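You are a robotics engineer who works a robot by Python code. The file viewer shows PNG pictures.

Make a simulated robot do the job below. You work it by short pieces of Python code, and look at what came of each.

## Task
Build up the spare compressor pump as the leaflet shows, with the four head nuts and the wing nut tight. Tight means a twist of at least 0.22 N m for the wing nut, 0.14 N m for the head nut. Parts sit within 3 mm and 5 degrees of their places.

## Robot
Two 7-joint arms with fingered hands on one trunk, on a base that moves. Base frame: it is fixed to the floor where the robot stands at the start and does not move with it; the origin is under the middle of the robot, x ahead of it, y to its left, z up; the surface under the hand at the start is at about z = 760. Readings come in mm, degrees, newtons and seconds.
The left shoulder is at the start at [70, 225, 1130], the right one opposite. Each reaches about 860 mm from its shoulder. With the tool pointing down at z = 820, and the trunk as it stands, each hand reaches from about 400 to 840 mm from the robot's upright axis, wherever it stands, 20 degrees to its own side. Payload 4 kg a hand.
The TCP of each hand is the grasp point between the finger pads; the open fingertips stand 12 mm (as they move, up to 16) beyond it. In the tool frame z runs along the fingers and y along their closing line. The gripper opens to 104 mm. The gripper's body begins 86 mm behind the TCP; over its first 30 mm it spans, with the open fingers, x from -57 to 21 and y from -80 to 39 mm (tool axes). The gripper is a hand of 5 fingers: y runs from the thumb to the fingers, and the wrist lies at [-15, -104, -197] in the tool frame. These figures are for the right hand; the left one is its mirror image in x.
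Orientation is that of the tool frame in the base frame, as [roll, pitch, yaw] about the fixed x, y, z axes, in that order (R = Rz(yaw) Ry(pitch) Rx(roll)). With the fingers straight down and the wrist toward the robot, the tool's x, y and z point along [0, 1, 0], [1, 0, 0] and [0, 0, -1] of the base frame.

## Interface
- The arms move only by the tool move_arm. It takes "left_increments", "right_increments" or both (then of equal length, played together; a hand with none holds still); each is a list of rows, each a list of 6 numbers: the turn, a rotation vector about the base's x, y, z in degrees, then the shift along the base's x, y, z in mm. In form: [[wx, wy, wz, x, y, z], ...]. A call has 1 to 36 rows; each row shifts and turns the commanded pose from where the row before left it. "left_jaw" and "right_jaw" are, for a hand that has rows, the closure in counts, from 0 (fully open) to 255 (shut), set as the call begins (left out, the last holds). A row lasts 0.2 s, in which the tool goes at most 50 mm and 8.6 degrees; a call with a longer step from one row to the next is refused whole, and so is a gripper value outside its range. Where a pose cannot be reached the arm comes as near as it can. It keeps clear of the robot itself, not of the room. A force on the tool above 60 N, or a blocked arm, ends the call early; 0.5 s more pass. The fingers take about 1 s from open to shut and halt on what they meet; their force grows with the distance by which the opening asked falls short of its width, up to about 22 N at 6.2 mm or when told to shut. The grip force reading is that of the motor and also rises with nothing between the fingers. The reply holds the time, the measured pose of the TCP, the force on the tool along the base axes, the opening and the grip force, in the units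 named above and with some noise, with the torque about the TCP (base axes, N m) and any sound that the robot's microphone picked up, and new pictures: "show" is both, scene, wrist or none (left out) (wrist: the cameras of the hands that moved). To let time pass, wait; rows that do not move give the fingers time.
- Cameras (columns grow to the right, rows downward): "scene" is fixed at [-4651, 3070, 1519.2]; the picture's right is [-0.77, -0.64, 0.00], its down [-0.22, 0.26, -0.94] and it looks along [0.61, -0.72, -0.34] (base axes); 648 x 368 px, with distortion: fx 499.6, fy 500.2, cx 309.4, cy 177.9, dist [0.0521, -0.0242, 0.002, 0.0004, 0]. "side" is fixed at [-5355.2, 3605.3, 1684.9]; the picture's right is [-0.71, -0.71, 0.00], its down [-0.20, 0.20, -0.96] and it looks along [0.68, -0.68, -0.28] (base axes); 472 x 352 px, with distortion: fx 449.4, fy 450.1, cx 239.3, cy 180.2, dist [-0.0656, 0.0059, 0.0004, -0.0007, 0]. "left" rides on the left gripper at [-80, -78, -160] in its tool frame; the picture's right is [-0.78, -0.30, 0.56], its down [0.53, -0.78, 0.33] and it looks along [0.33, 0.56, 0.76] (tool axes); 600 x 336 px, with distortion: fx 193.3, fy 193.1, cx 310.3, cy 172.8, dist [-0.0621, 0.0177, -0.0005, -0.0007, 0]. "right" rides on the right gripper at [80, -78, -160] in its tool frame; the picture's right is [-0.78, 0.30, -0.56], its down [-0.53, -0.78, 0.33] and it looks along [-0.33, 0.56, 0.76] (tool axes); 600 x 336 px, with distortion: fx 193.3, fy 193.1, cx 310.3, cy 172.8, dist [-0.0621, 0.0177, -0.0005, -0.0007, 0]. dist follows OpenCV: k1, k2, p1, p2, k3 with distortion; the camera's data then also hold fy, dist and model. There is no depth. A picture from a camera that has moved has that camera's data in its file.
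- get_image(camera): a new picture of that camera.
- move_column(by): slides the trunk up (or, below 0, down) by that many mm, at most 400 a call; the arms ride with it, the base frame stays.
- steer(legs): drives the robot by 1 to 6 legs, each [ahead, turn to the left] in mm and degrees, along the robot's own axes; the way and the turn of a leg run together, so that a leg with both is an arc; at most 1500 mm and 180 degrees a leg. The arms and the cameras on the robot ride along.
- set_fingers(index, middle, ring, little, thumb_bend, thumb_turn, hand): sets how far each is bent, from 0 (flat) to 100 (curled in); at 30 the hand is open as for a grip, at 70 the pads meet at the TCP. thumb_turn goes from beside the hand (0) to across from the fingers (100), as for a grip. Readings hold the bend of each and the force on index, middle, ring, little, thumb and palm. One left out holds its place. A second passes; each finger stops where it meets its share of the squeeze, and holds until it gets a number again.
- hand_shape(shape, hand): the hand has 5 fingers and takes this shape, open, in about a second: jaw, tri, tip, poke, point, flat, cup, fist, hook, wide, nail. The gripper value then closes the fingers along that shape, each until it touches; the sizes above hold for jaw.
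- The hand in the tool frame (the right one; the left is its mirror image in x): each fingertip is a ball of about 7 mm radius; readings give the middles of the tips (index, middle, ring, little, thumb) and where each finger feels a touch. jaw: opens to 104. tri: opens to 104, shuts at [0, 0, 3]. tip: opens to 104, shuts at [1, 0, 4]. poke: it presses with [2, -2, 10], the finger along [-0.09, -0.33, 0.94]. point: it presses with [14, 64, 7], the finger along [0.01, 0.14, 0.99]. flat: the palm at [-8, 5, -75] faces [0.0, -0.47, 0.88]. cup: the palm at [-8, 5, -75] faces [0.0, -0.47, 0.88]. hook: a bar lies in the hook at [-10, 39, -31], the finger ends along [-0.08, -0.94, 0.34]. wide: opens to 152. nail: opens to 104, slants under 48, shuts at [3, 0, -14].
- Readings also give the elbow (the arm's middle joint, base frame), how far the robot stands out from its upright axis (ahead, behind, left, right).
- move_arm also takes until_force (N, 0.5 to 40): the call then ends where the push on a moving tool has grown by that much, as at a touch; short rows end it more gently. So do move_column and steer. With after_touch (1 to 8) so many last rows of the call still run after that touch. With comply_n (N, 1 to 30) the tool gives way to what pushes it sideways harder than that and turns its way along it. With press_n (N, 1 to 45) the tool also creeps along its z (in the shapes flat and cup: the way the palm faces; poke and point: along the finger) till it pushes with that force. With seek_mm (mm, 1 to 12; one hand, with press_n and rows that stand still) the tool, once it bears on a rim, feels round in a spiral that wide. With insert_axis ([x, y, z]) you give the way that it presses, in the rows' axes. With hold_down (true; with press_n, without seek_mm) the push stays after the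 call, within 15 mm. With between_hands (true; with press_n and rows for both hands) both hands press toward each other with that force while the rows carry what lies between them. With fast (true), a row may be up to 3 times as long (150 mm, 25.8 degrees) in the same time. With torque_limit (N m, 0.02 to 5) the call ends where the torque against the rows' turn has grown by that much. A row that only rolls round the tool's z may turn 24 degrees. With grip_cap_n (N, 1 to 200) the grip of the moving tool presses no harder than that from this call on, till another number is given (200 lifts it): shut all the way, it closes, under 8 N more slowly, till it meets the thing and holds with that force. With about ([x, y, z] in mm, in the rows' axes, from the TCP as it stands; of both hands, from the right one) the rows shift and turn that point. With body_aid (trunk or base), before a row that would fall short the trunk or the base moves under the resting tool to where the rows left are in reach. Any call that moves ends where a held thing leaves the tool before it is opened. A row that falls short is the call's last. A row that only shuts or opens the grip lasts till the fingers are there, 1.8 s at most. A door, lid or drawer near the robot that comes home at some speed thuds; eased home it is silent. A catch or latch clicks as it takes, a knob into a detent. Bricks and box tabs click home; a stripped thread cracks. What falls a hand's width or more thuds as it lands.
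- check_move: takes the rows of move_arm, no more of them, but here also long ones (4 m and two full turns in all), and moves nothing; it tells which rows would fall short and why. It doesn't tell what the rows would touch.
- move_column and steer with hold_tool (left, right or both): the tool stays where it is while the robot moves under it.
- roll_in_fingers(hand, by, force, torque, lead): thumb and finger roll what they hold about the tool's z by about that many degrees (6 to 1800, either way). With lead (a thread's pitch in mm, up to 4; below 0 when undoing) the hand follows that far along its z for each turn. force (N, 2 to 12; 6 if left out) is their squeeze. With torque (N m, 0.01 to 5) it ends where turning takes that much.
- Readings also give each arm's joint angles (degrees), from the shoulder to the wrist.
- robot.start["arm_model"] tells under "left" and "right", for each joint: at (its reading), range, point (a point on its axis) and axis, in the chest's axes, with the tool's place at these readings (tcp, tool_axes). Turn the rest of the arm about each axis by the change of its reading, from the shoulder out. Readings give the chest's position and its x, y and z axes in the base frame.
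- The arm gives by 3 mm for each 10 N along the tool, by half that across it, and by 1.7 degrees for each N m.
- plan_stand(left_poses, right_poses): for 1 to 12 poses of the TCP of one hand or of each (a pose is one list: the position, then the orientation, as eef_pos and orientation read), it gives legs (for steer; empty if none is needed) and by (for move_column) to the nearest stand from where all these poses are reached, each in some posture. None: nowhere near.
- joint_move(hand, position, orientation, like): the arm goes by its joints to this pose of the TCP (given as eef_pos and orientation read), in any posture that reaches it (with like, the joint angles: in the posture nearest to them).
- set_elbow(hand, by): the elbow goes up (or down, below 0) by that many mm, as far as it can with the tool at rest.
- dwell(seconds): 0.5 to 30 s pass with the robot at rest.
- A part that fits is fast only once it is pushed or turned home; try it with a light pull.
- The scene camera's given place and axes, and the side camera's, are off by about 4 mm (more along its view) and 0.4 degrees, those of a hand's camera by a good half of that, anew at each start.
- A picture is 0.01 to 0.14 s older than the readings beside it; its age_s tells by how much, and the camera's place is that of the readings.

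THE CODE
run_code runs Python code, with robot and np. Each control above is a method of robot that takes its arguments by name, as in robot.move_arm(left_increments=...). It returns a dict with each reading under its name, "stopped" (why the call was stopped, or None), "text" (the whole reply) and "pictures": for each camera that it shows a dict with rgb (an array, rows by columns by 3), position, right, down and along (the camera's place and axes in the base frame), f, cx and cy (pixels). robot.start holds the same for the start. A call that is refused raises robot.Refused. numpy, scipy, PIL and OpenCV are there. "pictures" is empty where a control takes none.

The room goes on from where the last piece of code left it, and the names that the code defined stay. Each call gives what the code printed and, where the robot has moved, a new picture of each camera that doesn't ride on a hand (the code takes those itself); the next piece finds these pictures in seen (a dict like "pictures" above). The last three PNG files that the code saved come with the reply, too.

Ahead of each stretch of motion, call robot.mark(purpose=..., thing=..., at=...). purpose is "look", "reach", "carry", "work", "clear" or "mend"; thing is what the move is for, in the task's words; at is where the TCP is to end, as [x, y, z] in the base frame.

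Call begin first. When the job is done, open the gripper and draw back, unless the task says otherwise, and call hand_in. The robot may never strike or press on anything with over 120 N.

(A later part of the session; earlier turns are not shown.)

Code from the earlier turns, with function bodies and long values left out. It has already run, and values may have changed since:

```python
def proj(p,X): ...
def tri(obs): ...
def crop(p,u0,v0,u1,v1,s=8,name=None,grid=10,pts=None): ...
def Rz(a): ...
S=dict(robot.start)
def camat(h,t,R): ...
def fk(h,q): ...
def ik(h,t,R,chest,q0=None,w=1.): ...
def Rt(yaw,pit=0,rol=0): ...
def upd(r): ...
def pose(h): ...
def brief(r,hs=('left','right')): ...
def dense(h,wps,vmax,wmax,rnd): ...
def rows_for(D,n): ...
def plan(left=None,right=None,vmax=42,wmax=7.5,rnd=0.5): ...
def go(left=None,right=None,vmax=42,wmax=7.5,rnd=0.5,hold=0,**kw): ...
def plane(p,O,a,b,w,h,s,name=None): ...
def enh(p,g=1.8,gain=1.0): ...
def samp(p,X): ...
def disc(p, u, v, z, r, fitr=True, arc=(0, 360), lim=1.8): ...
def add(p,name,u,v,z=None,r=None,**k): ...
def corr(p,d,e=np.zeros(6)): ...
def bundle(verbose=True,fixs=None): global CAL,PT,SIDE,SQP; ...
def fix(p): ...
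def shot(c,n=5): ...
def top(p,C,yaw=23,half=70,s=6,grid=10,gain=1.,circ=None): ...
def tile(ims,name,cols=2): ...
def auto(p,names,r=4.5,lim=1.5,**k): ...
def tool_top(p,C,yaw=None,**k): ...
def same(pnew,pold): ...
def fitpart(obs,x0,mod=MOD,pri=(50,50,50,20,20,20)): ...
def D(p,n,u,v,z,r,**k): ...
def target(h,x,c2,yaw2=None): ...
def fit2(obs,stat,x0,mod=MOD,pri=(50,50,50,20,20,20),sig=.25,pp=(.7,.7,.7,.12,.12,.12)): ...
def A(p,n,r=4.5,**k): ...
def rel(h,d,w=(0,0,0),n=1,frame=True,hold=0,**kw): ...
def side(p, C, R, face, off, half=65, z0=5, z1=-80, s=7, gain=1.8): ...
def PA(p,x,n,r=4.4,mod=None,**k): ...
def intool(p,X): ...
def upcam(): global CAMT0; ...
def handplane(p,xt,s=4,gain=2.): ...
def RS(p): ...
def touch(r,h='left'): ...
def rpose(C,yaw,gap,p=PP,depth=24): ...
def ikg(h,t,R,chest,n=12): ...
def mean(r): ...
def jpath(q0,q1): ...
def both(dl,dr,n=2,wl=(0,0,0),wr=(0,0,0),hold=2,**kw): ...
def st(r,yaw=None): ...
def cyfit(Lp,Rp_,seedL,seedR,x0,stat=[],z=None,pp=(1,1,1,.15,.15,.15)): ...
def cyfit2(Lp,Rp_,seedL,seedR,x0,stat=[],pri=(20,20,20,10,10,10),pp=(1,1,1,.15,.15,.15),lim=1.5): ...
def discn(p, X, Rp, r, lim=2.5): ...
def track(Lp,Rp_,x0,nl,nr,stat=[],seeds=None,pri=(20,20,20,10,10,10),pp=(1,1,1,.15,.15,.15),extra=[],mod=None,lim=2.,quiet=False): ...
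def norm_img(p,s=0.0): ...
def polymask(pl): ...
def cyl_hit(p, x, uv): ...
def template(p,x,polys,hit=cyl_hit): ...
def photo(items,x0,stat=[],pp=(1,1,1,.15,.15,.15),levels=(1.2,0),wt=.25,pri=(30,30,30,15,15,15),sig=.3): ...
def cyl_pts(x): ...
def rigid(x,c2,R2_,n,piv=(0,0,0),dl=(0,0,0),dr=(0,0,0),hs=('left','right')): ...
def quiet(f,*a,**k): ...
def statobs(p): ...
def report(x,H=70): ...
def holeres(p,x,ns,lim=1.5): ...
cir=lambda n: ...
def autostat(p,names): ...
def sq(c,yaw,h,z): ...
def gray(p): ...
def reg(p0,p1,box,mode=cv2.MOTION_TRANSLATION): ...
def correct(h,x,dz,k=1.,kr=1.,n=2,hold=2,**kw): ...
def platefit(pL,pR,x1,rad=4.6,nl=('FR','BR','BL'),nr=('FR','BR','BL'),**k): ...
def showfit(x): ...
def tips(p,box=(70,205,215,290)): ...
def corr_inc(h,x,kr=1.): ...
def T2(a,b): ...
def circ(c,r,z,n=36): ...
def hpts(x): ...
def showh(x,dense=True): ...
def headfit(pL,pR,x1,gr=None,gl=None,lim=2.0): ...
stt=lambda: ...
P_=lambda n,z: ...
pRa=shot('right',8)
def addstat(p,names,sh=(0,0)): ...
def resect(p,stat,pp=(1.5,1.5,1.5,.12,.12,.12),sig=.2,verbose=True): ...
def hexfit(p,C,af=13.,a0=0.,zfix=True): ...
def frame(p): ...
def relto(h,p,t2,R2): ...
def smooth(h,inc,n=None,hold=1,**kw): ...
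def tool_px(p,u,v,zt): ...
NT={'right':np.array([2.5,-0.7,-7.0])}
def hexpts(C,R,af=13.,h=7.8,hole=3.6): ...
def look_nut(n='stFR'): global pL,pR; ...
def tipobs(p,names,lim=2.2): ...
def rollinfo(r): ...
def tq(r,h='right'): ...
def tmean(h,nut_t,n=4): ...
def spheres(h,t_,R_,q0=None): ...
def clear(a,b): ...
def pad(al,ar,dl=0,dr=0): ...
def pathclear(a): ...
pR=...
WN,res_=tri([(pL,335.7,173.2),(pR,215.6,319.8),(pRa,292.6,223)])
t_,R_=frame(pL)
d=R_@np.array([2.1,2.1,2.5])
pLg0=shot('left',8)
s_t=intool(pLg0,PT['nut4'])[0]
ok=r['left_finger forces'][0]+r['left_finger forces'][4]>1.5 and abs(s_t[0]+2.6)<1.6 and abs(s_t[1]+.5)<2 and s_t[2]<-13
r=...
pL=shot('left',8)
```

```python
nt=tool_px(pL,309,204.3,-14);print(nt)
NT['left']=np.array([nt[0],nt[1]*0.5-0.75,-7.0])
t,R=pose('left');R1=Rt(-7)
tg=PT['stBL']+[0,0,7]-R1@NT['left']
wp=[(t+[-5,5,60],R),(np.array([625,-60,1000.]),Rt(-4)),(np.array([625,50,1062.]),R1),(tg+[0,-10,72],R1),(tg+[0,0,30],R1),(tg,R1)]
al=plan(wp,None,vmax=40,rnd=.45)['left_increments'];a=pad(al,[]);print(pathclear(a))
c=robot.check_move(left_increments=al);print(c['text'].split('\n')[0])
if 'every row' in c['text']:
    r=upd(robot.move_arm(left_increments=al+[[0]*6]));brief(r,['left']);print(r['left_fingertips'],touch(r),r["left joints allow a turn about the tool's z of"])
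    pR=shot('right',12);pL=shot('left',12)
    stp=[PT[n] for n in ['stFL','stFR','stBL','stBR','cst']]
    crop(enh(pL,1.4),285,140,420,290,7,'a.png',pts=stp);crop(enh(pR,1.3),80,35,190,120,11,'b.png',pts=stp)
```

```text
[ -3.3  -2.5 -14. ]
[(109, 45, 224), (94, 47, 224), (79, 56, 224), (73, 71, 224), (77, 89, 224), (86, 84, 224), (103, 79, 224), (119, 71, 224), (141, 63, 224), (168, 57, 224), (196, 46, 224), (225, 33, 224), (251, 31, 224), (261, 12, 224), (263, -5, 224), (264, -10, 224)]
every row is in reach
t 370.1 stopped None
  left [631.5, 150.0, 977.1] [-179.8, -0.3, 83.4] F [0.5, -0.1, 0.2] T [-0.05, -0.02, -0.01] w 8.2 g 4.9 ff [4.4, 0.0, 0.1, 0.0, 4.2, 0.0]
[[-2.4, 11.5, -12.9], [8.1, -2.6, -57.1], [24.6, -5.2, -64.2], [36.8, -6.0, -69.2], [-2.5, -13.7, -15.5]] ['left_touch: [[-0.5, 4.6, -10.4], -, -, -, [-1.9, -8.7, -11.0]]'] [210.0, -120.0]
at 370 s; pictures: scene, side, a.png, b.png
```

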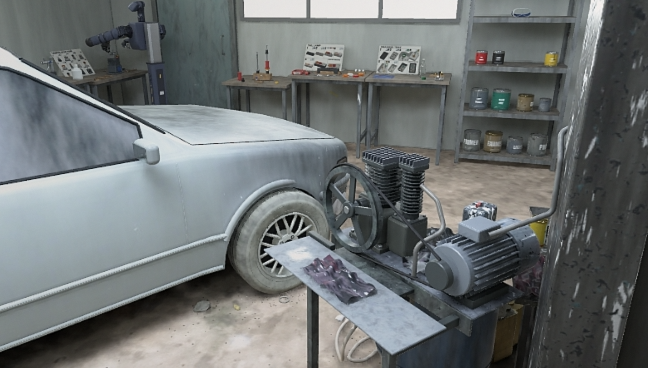

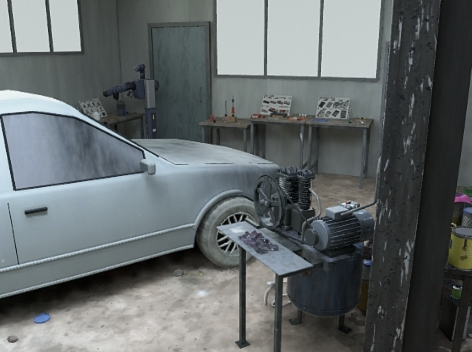

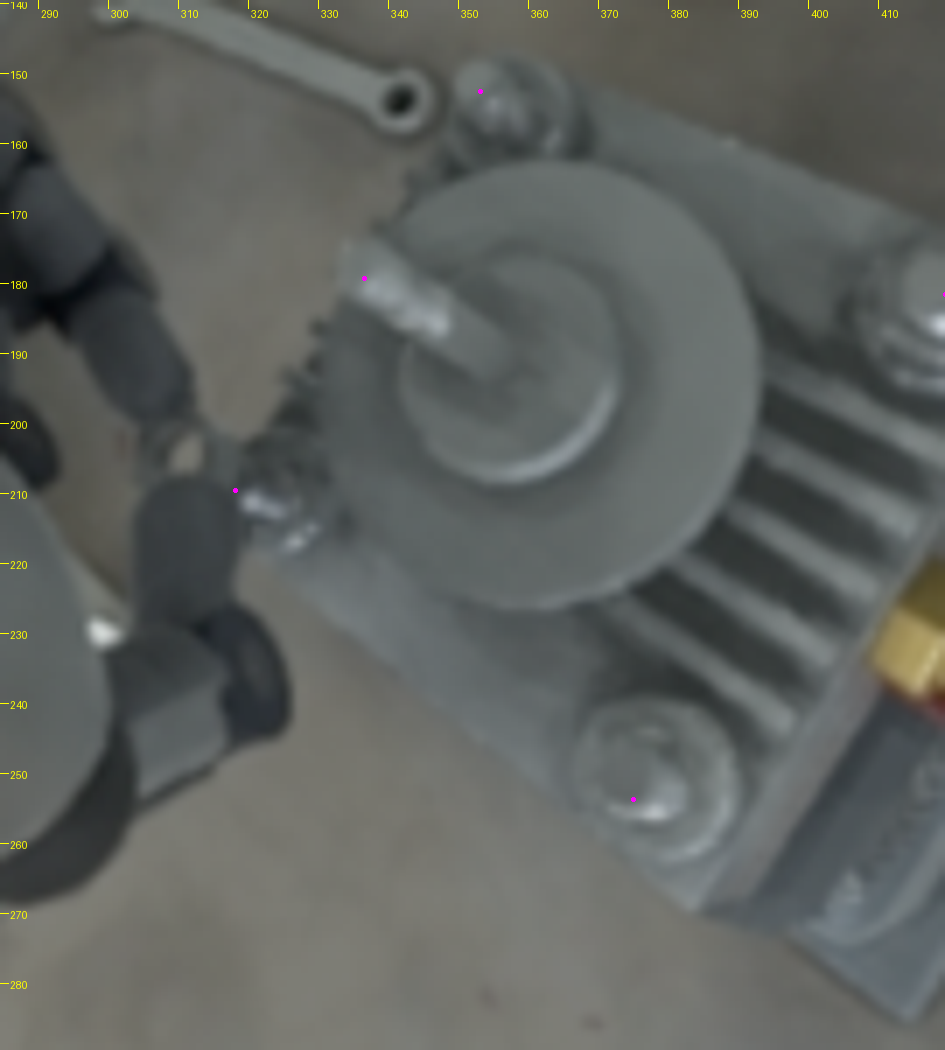

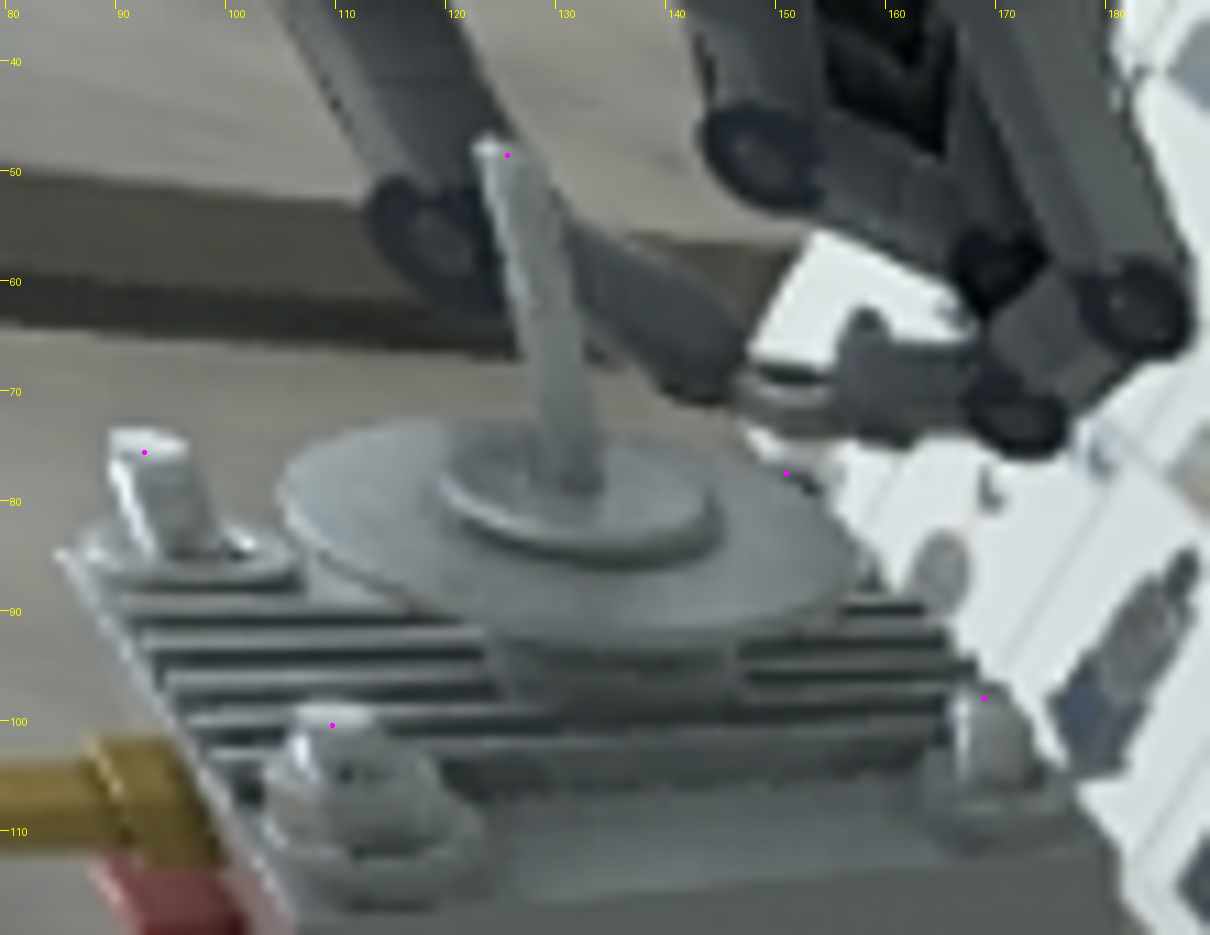

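```python
sR=[(pR,'stFL',93.0,74.8),(pR,'stFR',110.0,99.7),(pR,'stBR',169.2,97.3),(pR,'cst',125.6,47.9)]+autostat(pR,['filt','lid','ring','wn'])
resect(pR,sR);sR0=sR;pW=pR
sL=[(pL,'stFL',373.6,250.3),(pL,'stBR',352.5,151.2),(pL,'cst',335.6,176.7),(pL,'stFR',417.8,179.3),A(pL,'ring',5.7,fitr=False,lim=3)]
resect(pL,sL)
X,res_=tri([(pL,309,204.3),(pR,150.7,68.6)]);print(X,res_,'rel stud',X-PT['stBL'],'in tool',intool(pL,X)[0],'stud in tool',intool(pL,PT['stBL'])[0])
hp_=hexpts(X,Rz(-7),h=6.8)+circ(PT['stBL'],3.1,PT['stBL'][2],10)+circ(PT['stBL'],9.5,963.9,20)
tile([crop(enh(pL,1.6,1.1),295,185,340,227,18,pts=hp_),crop(enh(pR,1.5,1.),135,55,170,90,22,pts=hp_)],'a.png')
crop(enh(pL,1.4),325,140,430,270,8,'b.png',pts=stp+sum([circ(PT[n],9.5,963.9,20) for n in ['stFL','stBR','stFR']],[])+circ(PT['cst'],28,983.5,40))
```

```text
resect [0.52, 0.95, 0.04, -0.01, -0.08, -0.04] stFL(-0.1,0.1) stFR(-0.1,-0.1) stBR(-0.1,-0.0) cst(0.3,-0.0) filt(-0.6,0.2) lid(-0.3,0.2) ring(0.4,-0.0) wn(0.9,-0.1)
ring 341.65 153.92 5.7
resect [0.14, 1.81, -2.12, 0.03, 0.07, -0.02] stFL(0.1,0.2) stBR(-0.2,-0.1) cst(0.1,-0.0) stFR(-0.1,0.0) ring(0.2,-0.1)
[629.6 147.3 990.5] [[0.3, 0.2], [0.2, -0.1]] rel stud [ 1.   0.9 13.1] in tool [ -2.7  -2.  -12.2] stud in tool [-3.7 -2.8  0.9]
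at 370 s; pictures: a.png, b.png
```

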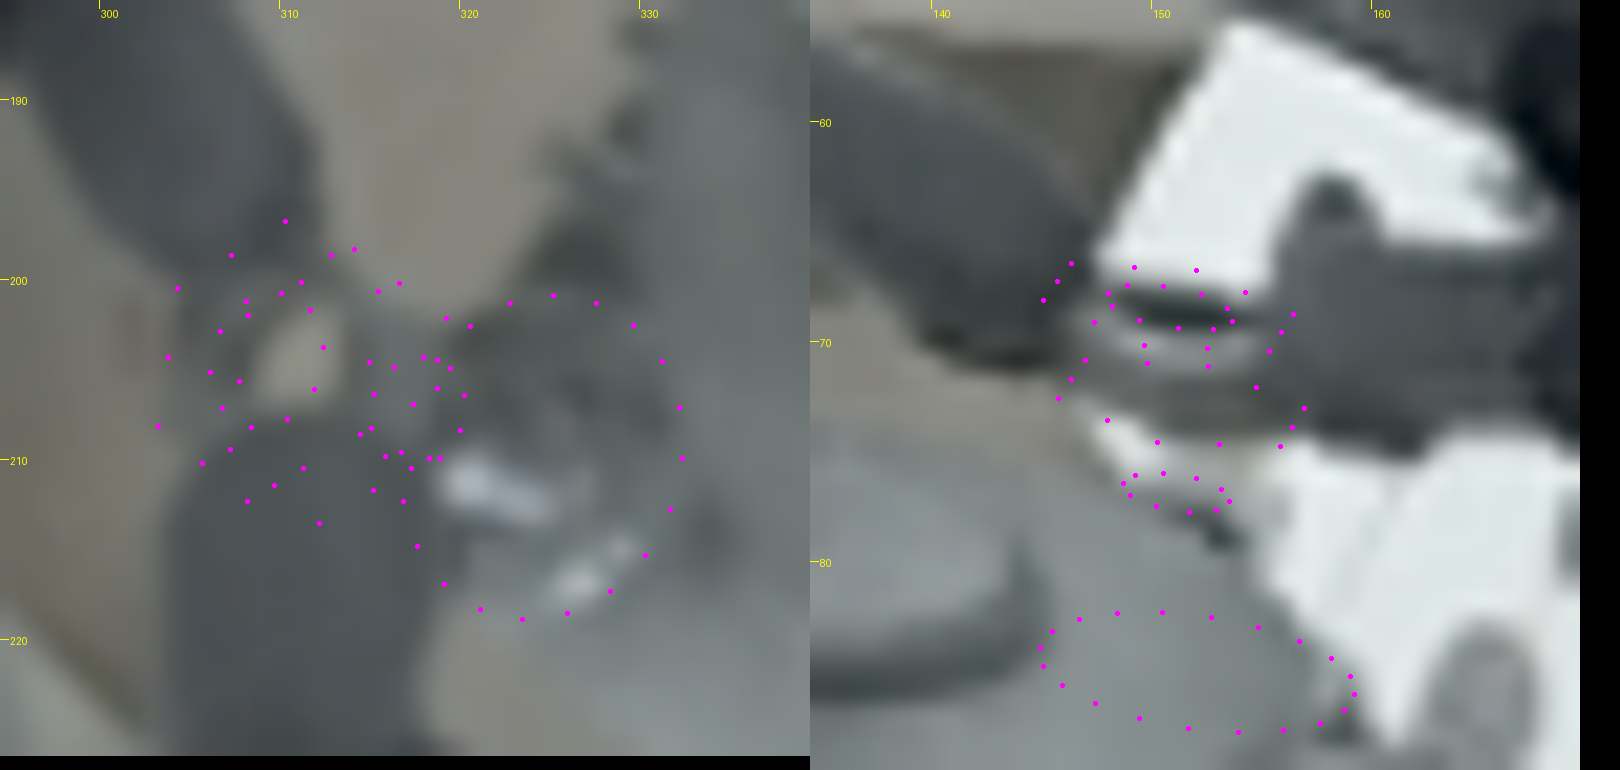

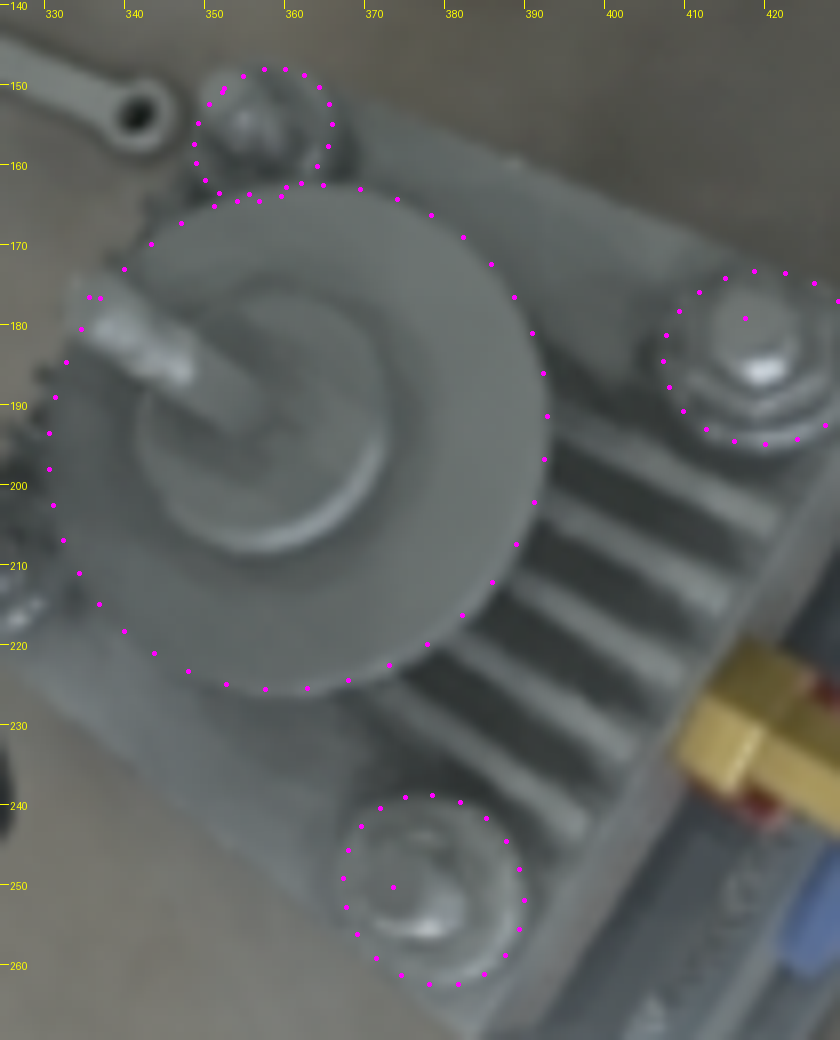

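```python
z0=pose('left')[0][2]
r=upd(robot.move_arm(left_increments=[[0,0,0,-0.8,-0.6,-1.5],[0,0,0,0,0,-2],[0,0,0,0,0,-1.5],[0,0,0,0,0,-1]]+[[0]*6]*6,press_n=2.5));brief(r,['left']);print(r['left_fingertips'],touch(r));mean(r)
def look_L(box=(135,55,170,95)):
    global pR,pL
    pR=shot('right',10);pL=shot('left',10)
    tile([crop(enh(pL,1.7,1.15),290,182,340,227,16),crop(enh(pR,1.4,1.),*box,18)],'a.png')
look_L();print('sank',z0-pose('left')[0][2])
```

```text
t 372.3 stopped None
  left [630.7, 149.3, 964.8] [-179.8, -0.3, 83.4] F [0.7, 0.6, 3.0] T [0.0, 0.0, 0.01] w 8.4 g 4.6 ff [5.1, 0.1, 0.0, 0.0, 4.6, 0.0]
[[-4.8, 10.0, -14.4], [8.1, -2.6, -57.1], [25.4, -4.4, -63.6], [36.0, -6.0, -69.8], [-2.3, -13.9, -15.3]] ['left_touch: [[1.0, 3.5, -9.1], -, -, -, [-0.6, -9.6, -8.7]]']
['left_mean force: [0.52, 0.22, 1.19]', 'right_mean force: [0.11, -0.21, -0.17]']
sank 12.300000000000068
at 373 s; pictures: scene, side, a.png
```

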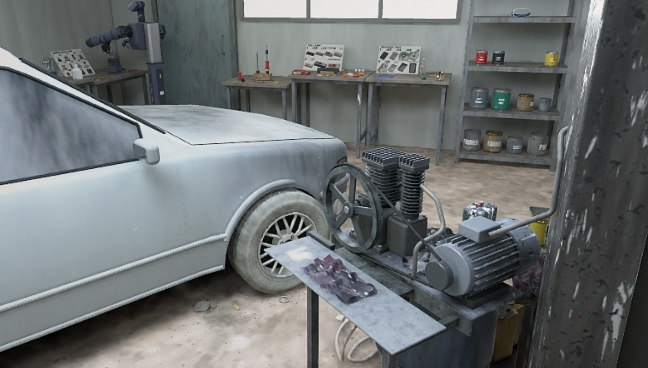

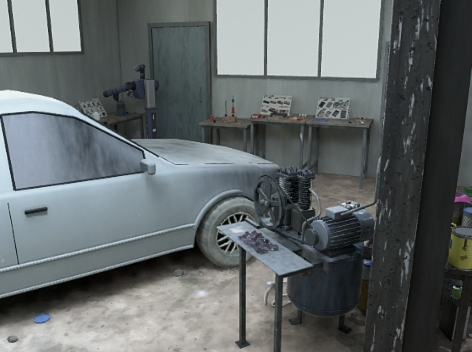

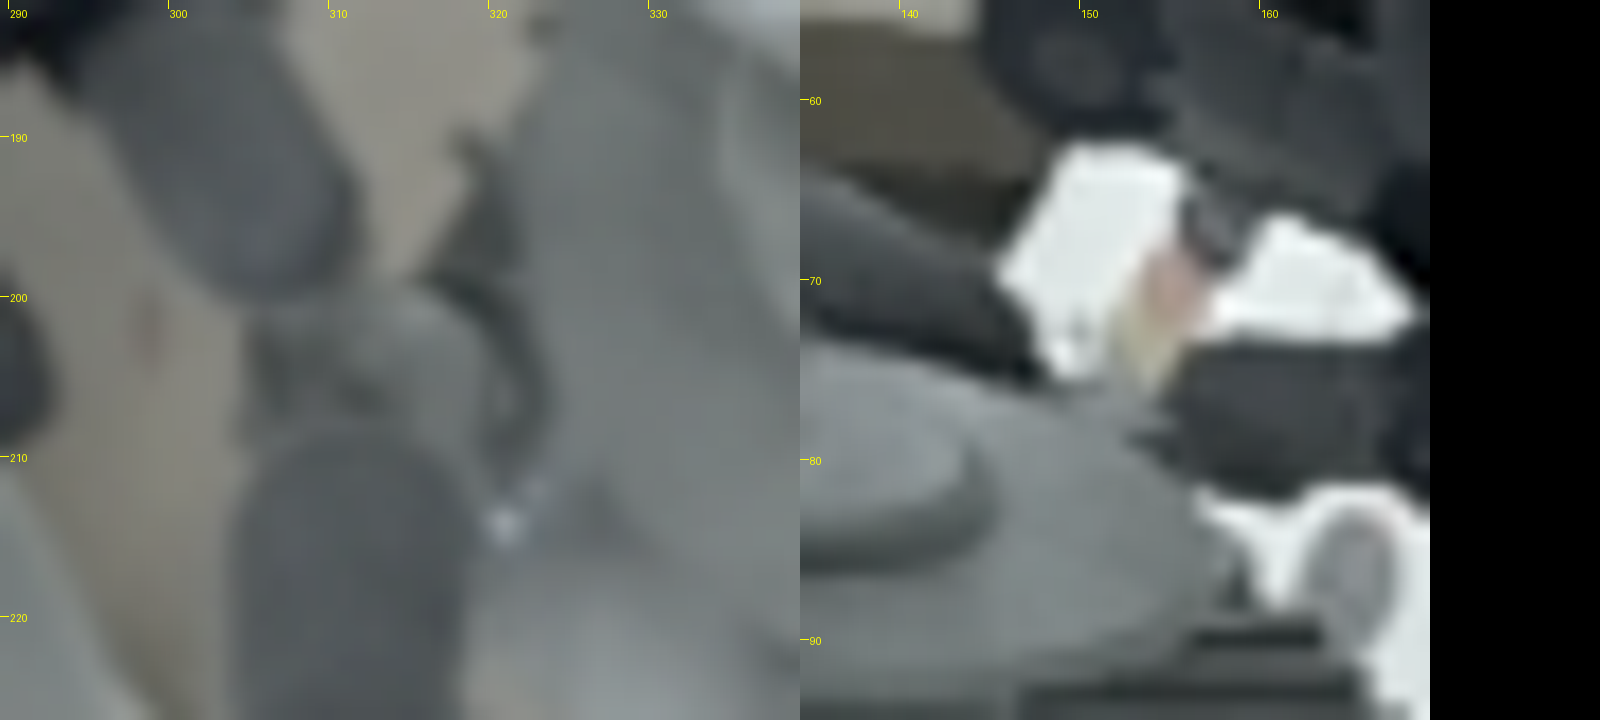

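```python
robot.mark(purpose="work",thing="head nut",at=[630.7,149.3,958.5])
r=upd(robot.roll_in_fingers(hand='left',by=1170,force=6,torque=0.2,lead=1.3));brief(r,['left']);print(r['left_fingertips'],touch(r));rollinfo(r)
look_L()
def resL(names=('stFL','stBR','cst','stFR'),lim=3):
    so=tipobs(pL,names,lim=lim)+[A(pL,'ring',5.7,fitr=False,lim=3)];resect(pL,so)
resL();print('stud in tool',intool(pL,PT['stBL'])[:2])
crop(enh(pL,1.4),290,135,430,270,7,'b.png',pts=stp+sum([circ(PT[n],9.5,963.9,20) for n in ['stFL','stBR','stFR']],[])+circ(PT['cst'],28,983.5,40))
```

```text
t 432.1 stopped None
  left [631.0, 150.0, 959.6] [-179.7, -0.3, 83.4] F [0.4, -0.1, -0.4] T [0.01, 0.05, 0.01] w 14.9 g 0.1 ff [0.0, 0.1, 0.0, 0.0, 0.1, 0.0]
[[-9.2, 14.2, -13.5], [8.2, -3.0, -48.9], [24.7, -5.2, -57.9], [35.9, -6.8, -63.6], [2.9, -14.1, -15.6]] []
time: 432.1
fingers rolled: 1132.0
strokes: 30
ring 337.72 150.9 5.7
resect [0.29, -0.35, -0.7, 0.01, 0.11, 0.14] stFL(-0.1,-0.3) stBR(0.1,0.8) cst(-0.3,-0.2) stFR(0.6,0.3) ring(-0.0,-0.1)
stud in tool (array([ -2.6,  -4.1, -17.5]), array([632.8, 148.6, 959.8]))
at 432 s; pictures: scene, side, a.png, b.png
```

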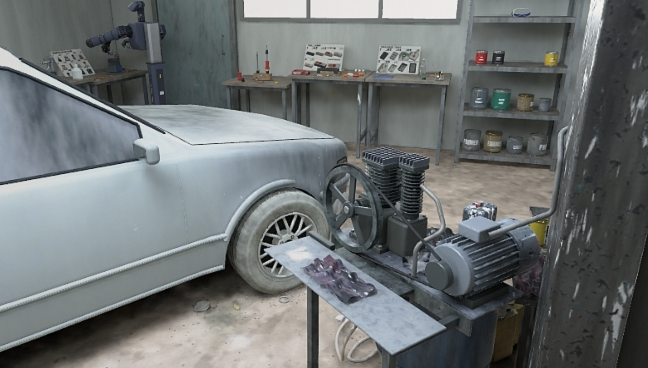

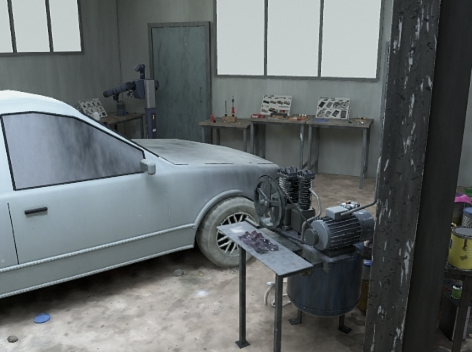

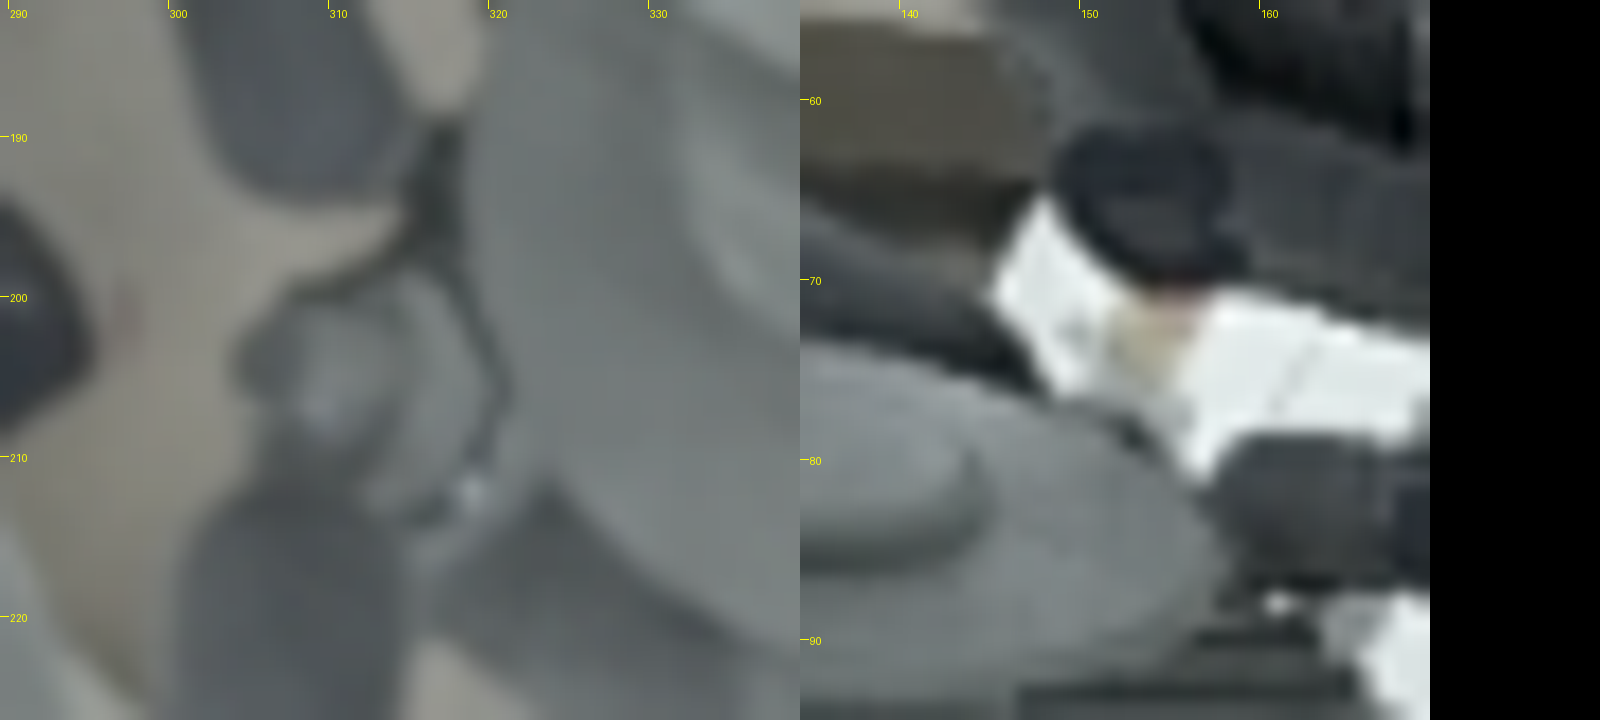

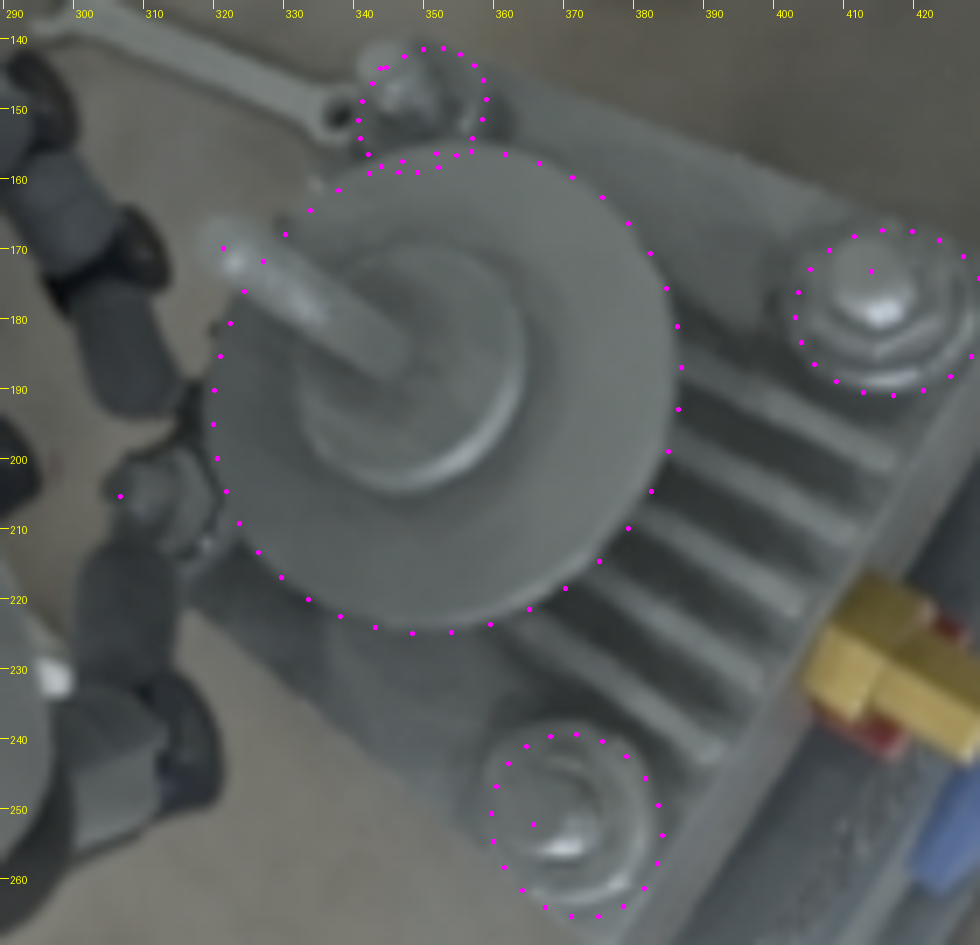

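```python
r=upd(robot.roll_in_fingers(hand='left',by=900,force=6,torque=0.035,lead=1.3));brief(r,['left']);print(r['left_fingertips'],touch(r));rollinfo(r)
look_L()
def ringobs(p,names,z=963.9,rad=9.5,lim=2.5):
    out=[]
    for n in names:
        PT['b'+n]=np.r_[PT[n][:2],z];q=proj(p,PT['b'+n]);a_,b_,_=disc(p,q[0],q[1],z,rad,fitr=False,lim=lim);out.append((p,'b'+n,a_,b_))
    return out
PT['disc']=np.r_[PT['cst'][:2],983.5]
def discobs(p,arc=(0,360),lim=3):
    q=proj(p,PT['disc']);a_,b_,_=disc(p,q[0],q[1],983.5,28,fitr=False,arc=arc,lim=lim);return [(p,'disc',a_,b_)]
def resL():
    resect(pL,ringobs(pL,['stFL','stFR'])+discobs(pL)*2+tipobs(pL,['cst'],lim=3))
resL();print('stud in tool',intool(pL,PT['stBL'])[:2])
C=np.r_[PT['stBL'][:2],970.8];print(hexfit(pL,C))
tile([crop(enh(pL,1.4),290,135,430,270,6,pts=stp+sum([circ(PT[n],9.5,963.9,20) for n in ['stFL','stBR','stFR']],[])+circ(PT['cst'],28,983.5,40)),top(enh(pL,1.7,1.15),C,yaw=0,half=16,s=25,grid=0,circ=[(0,0,7.5),(0,0,4)])],'b.png')
```

```text
t 483.8 stopped None
  left [630.8, 148.8, 957.7] [-179.7, -0.3, 83.4] F [0.5, 0.3, 0.2] T [0.02, 0.01, 0.03] w 18.8 g 0.2 ff [0.0, 0.1, 0.1, 0.0, 0.0, 0.0]
[[-3.5, 16.2, -13.8], [8.2, -3.0, -48.9], [25.4, -7.6, -57.2], [35.9, -7.2, -63.8], [-2.7, -16.8, -16.1]] []
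time: 483.8
fingers rolled: 900.0
strokes: 25
resect [-0.65, -1.0, -1.85, 0.06, -0.05, 0.24] bstFL(-1.1,0.1) bstFR(0.6,0.1) disc(-0.2,-0.1) disc(-0.2,-0.1) cst(0.8,-0.0)
stud in tool (array([ -1.7,  -2.1, -18.7]), array([630.7, 148. , 958.6]))
[  0.6   0.5 -28.1  13.8]
at 484 s; pictures: scene, side, a.png, b.png
```

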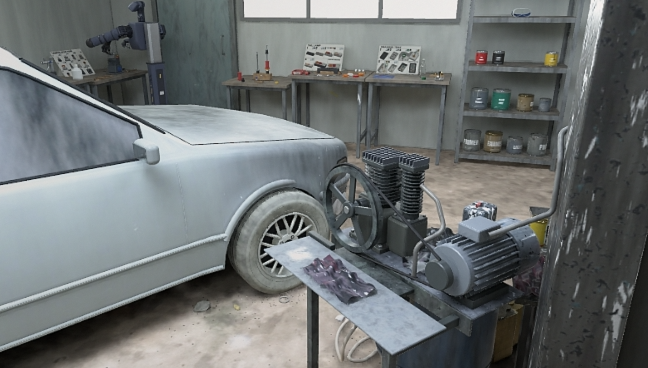

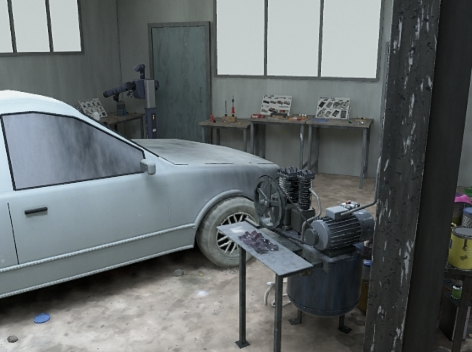

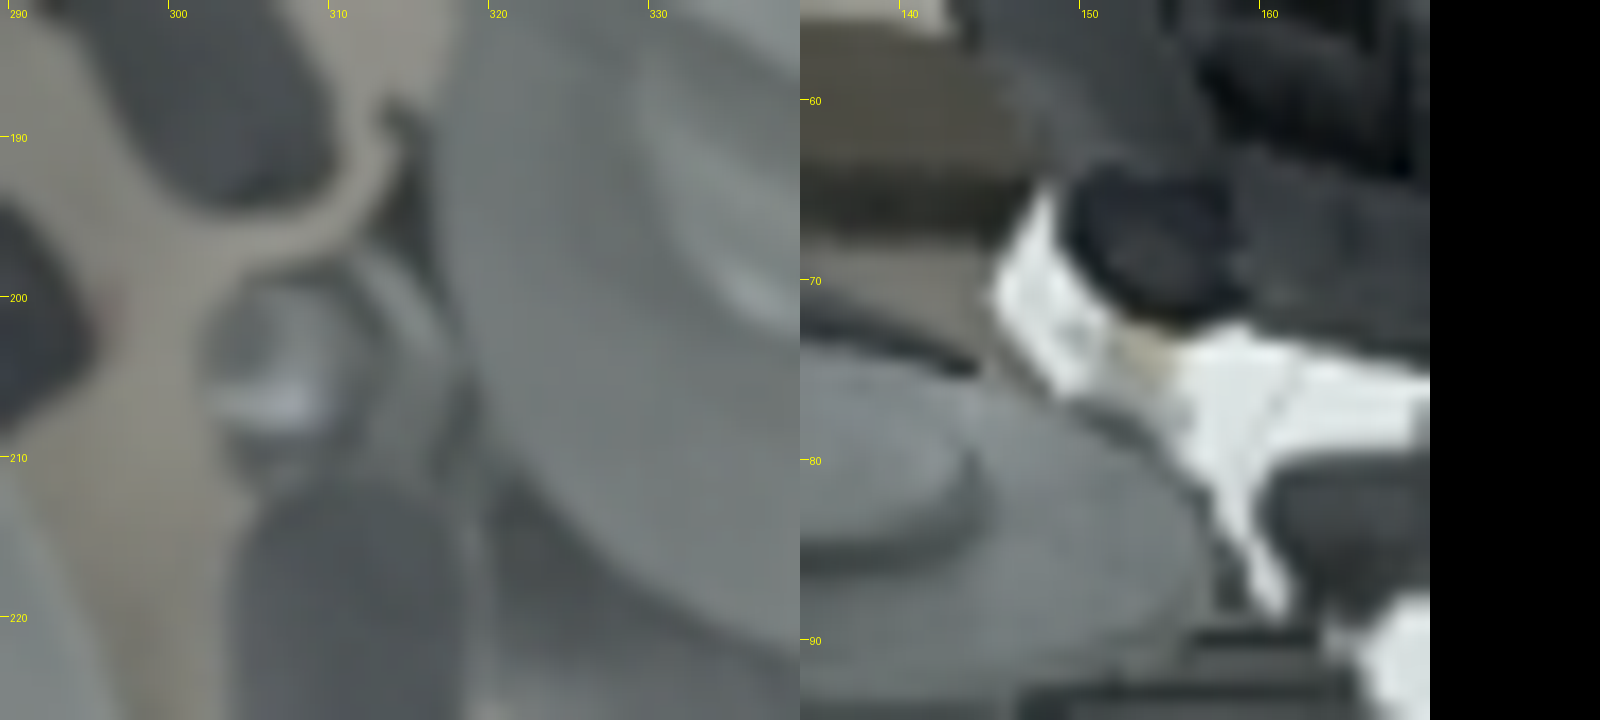

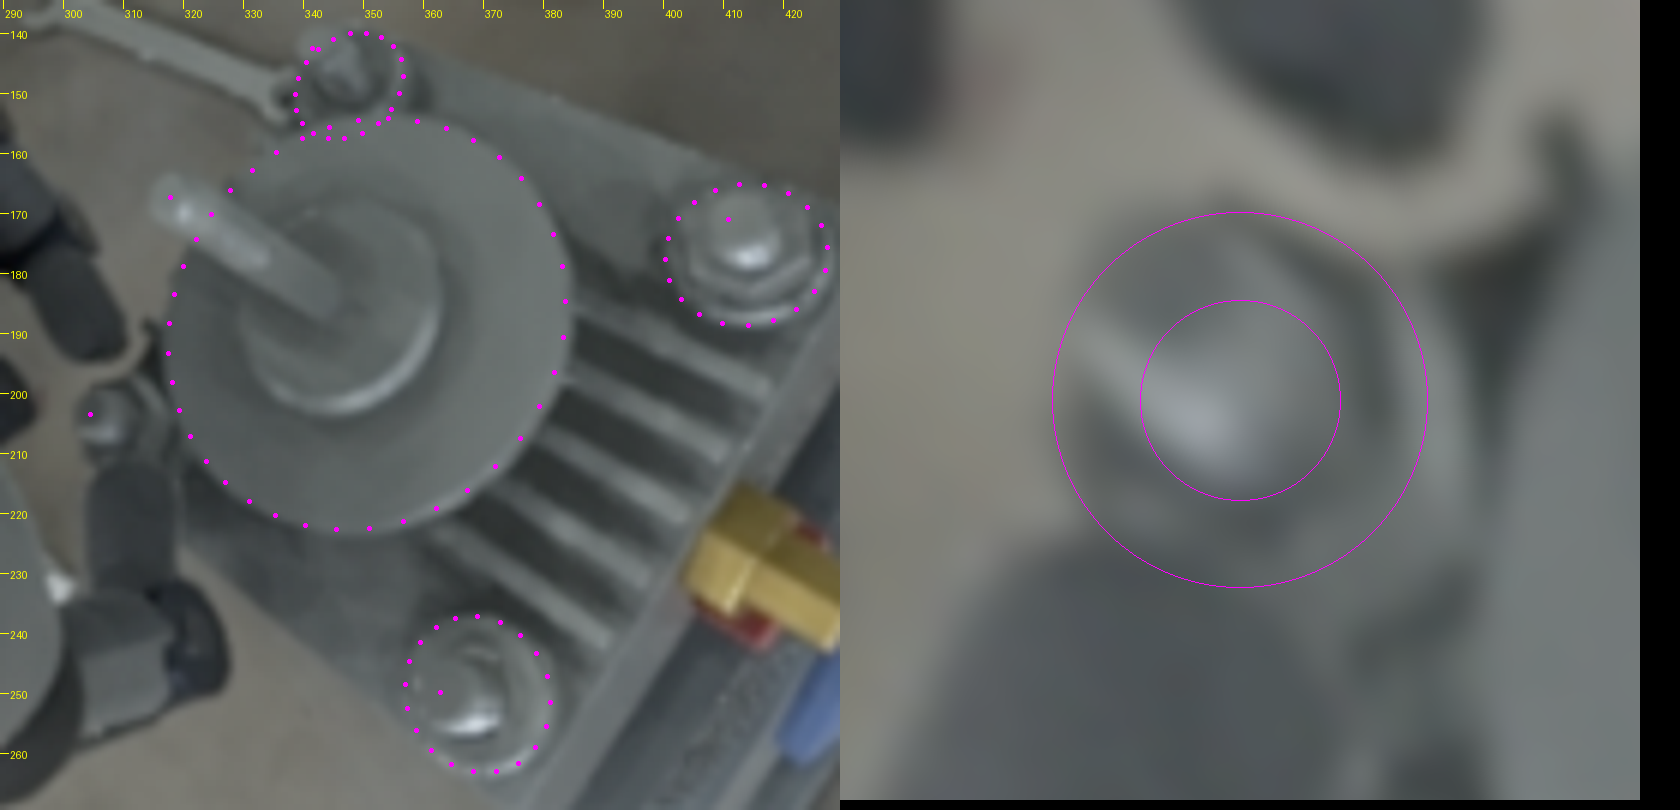

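```python
t,R=pose('left');ab=(R@np.array([-2.5,-2.0,-11])).round(2).tolist()
r=upd(robot.move_arm(left_increments=[[0,0,a_,0,0,-0.15] for a_ in (3,6,6.5,4.5,2)],about=ab));brief(r,['left']);print(r['left_fingertips'],touch(r))
pL=shot('left',8);crop(enh(pL,1.5,1.1),280,160,380,270,9,'b.png')
if np.linalg.norm(r['left_contact_force'])<2.5:
    r=upd(robot.move_arm(left_increments=[[0]*6]*8,left_jaw=255,grip_cap_n=200));brief(r,['left']);tq(r,'left')
look_L()
```

```text
t 485.1 stopped None
  left [630.8, 149.2, 956.1] [180.0, 0.1, 105.0] F [0.1, -0.3, -0.3] T [0.0, 0.01, 0.03] w 19.7 g 0.2 ff [0.0, 0.1, 0.1, 0.0, 0.0, 0.0]
[[-2.8, 18.1, -13.6], [9.3, -2.7, -47.2], [25.6, -7.2, -54.3], [36.5, -7.9, -62.3], [-2.4, -18.6, -15.1]] []
t 487.6 stopped None
  left [629.8, 150.9, 958.5] [180.0, 0.1, 105.0] F [-1.4, 1.6, 4.7] T [-0.05, 0.02, 0.01] w 8.7 g 21.9 ff [19.0, 0.0, 0.0, 0.0, 19.8, 0.1]
   F [-0.68, 0.93, 3.26] T [-0.05, 0.02, 0.01] [] tips [-3.9, 10.5, -13.8] [-2.6, -13.8, -15.0] ['left_touch: [[-5.1, 5.8, -7.8], -, -, -, [-1.7, -9.2, -8.1]]']
at 488 s; pictures: scene, side, b.png, a.png
```

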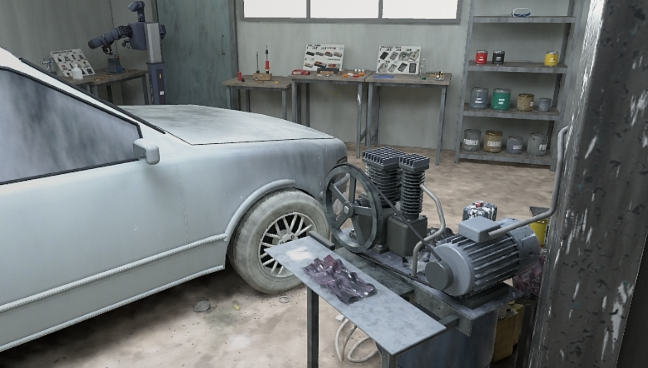

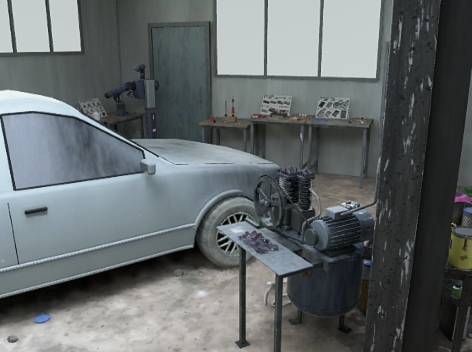

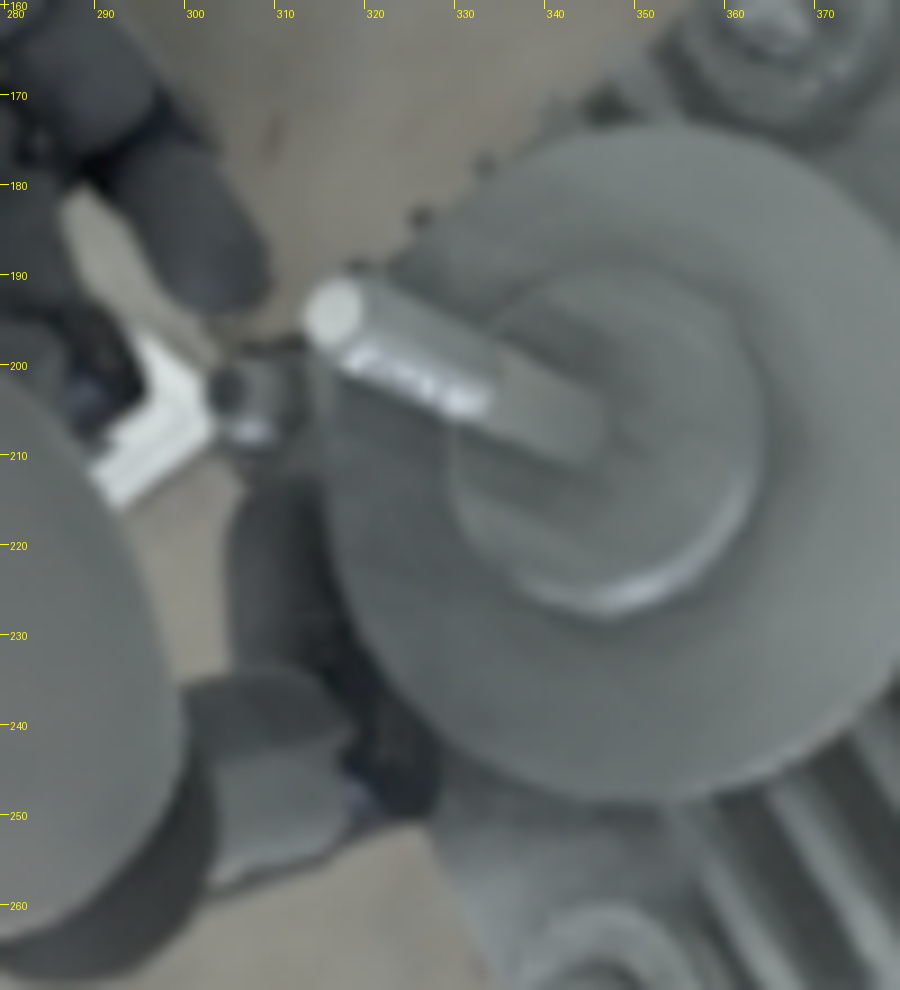

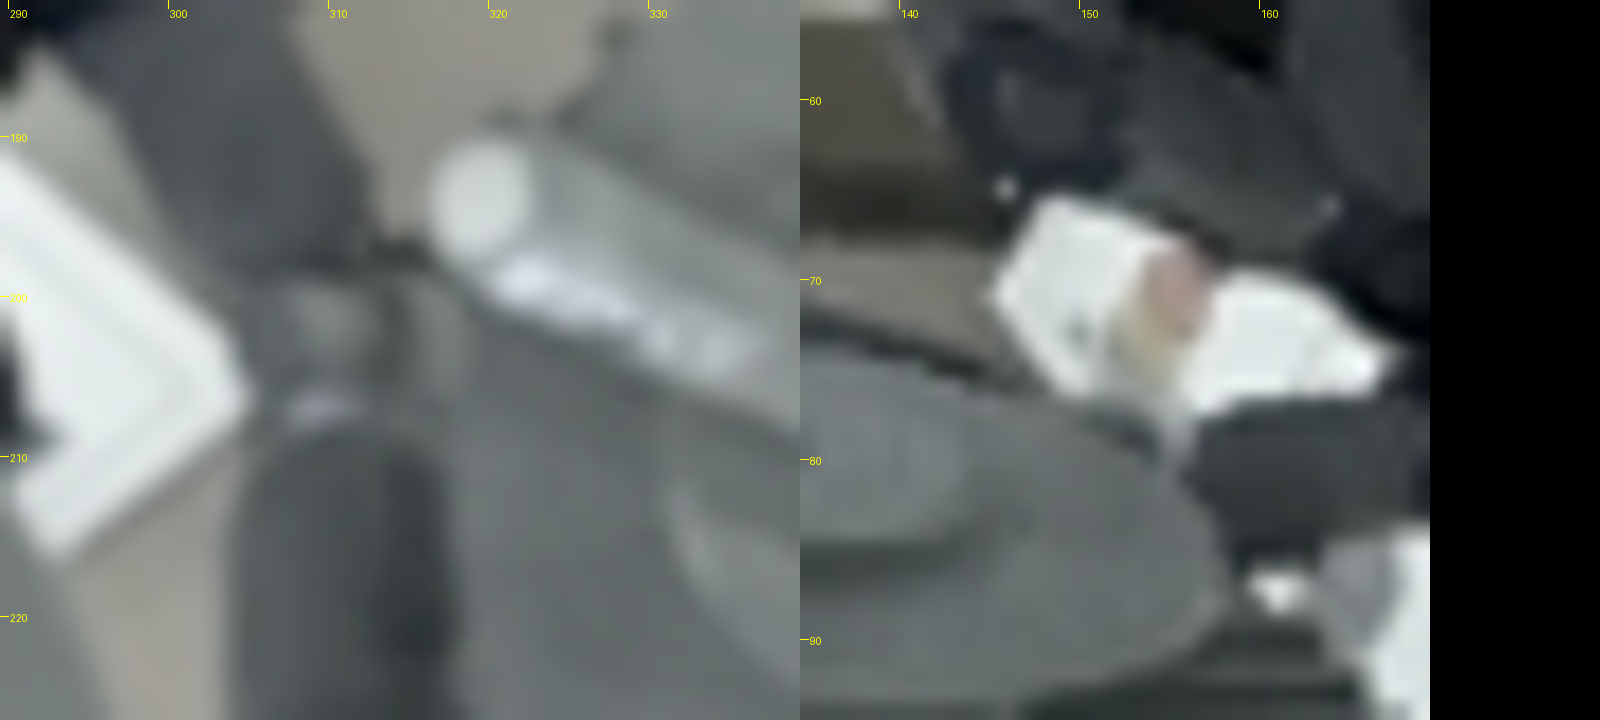

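```python
t,R=pose('left');ab=(R@np.array([-3,-1.8,-11])).round(2).tolist()
r=upd(robot.move_arm(left_increments=[[0,0,-3,0,0,0]]*7+[[0]*6]*2,about=ab,torque_limit=0.19));brief(r,['left']);tq(r,'left')
look_L()
```

```text
t 489.4 stopped None
  left [629.5, 151.5, 958.1] [179.9, 0.2, 84.2] F [0.4, 4.3, 5.1] T [-0.01, -0.02, 0.08] w 8.6 g 22.1 ff [19.2, 0.0, 0.0, 0.1, 19.5, 0.1]
   F [-0.62, 3.2, 4.74] T [-0.01, -0.02, 0.08] [] tips [-3.9, 10.5, -13.8] [-4.3, -14.2, -15.1] ['left_touch: [[-4.8, 6.1, -8.2], -, -, -, [-4.0, -8.5, -8.3]]']
at 489 s; pictures: scene, side, a.png
```

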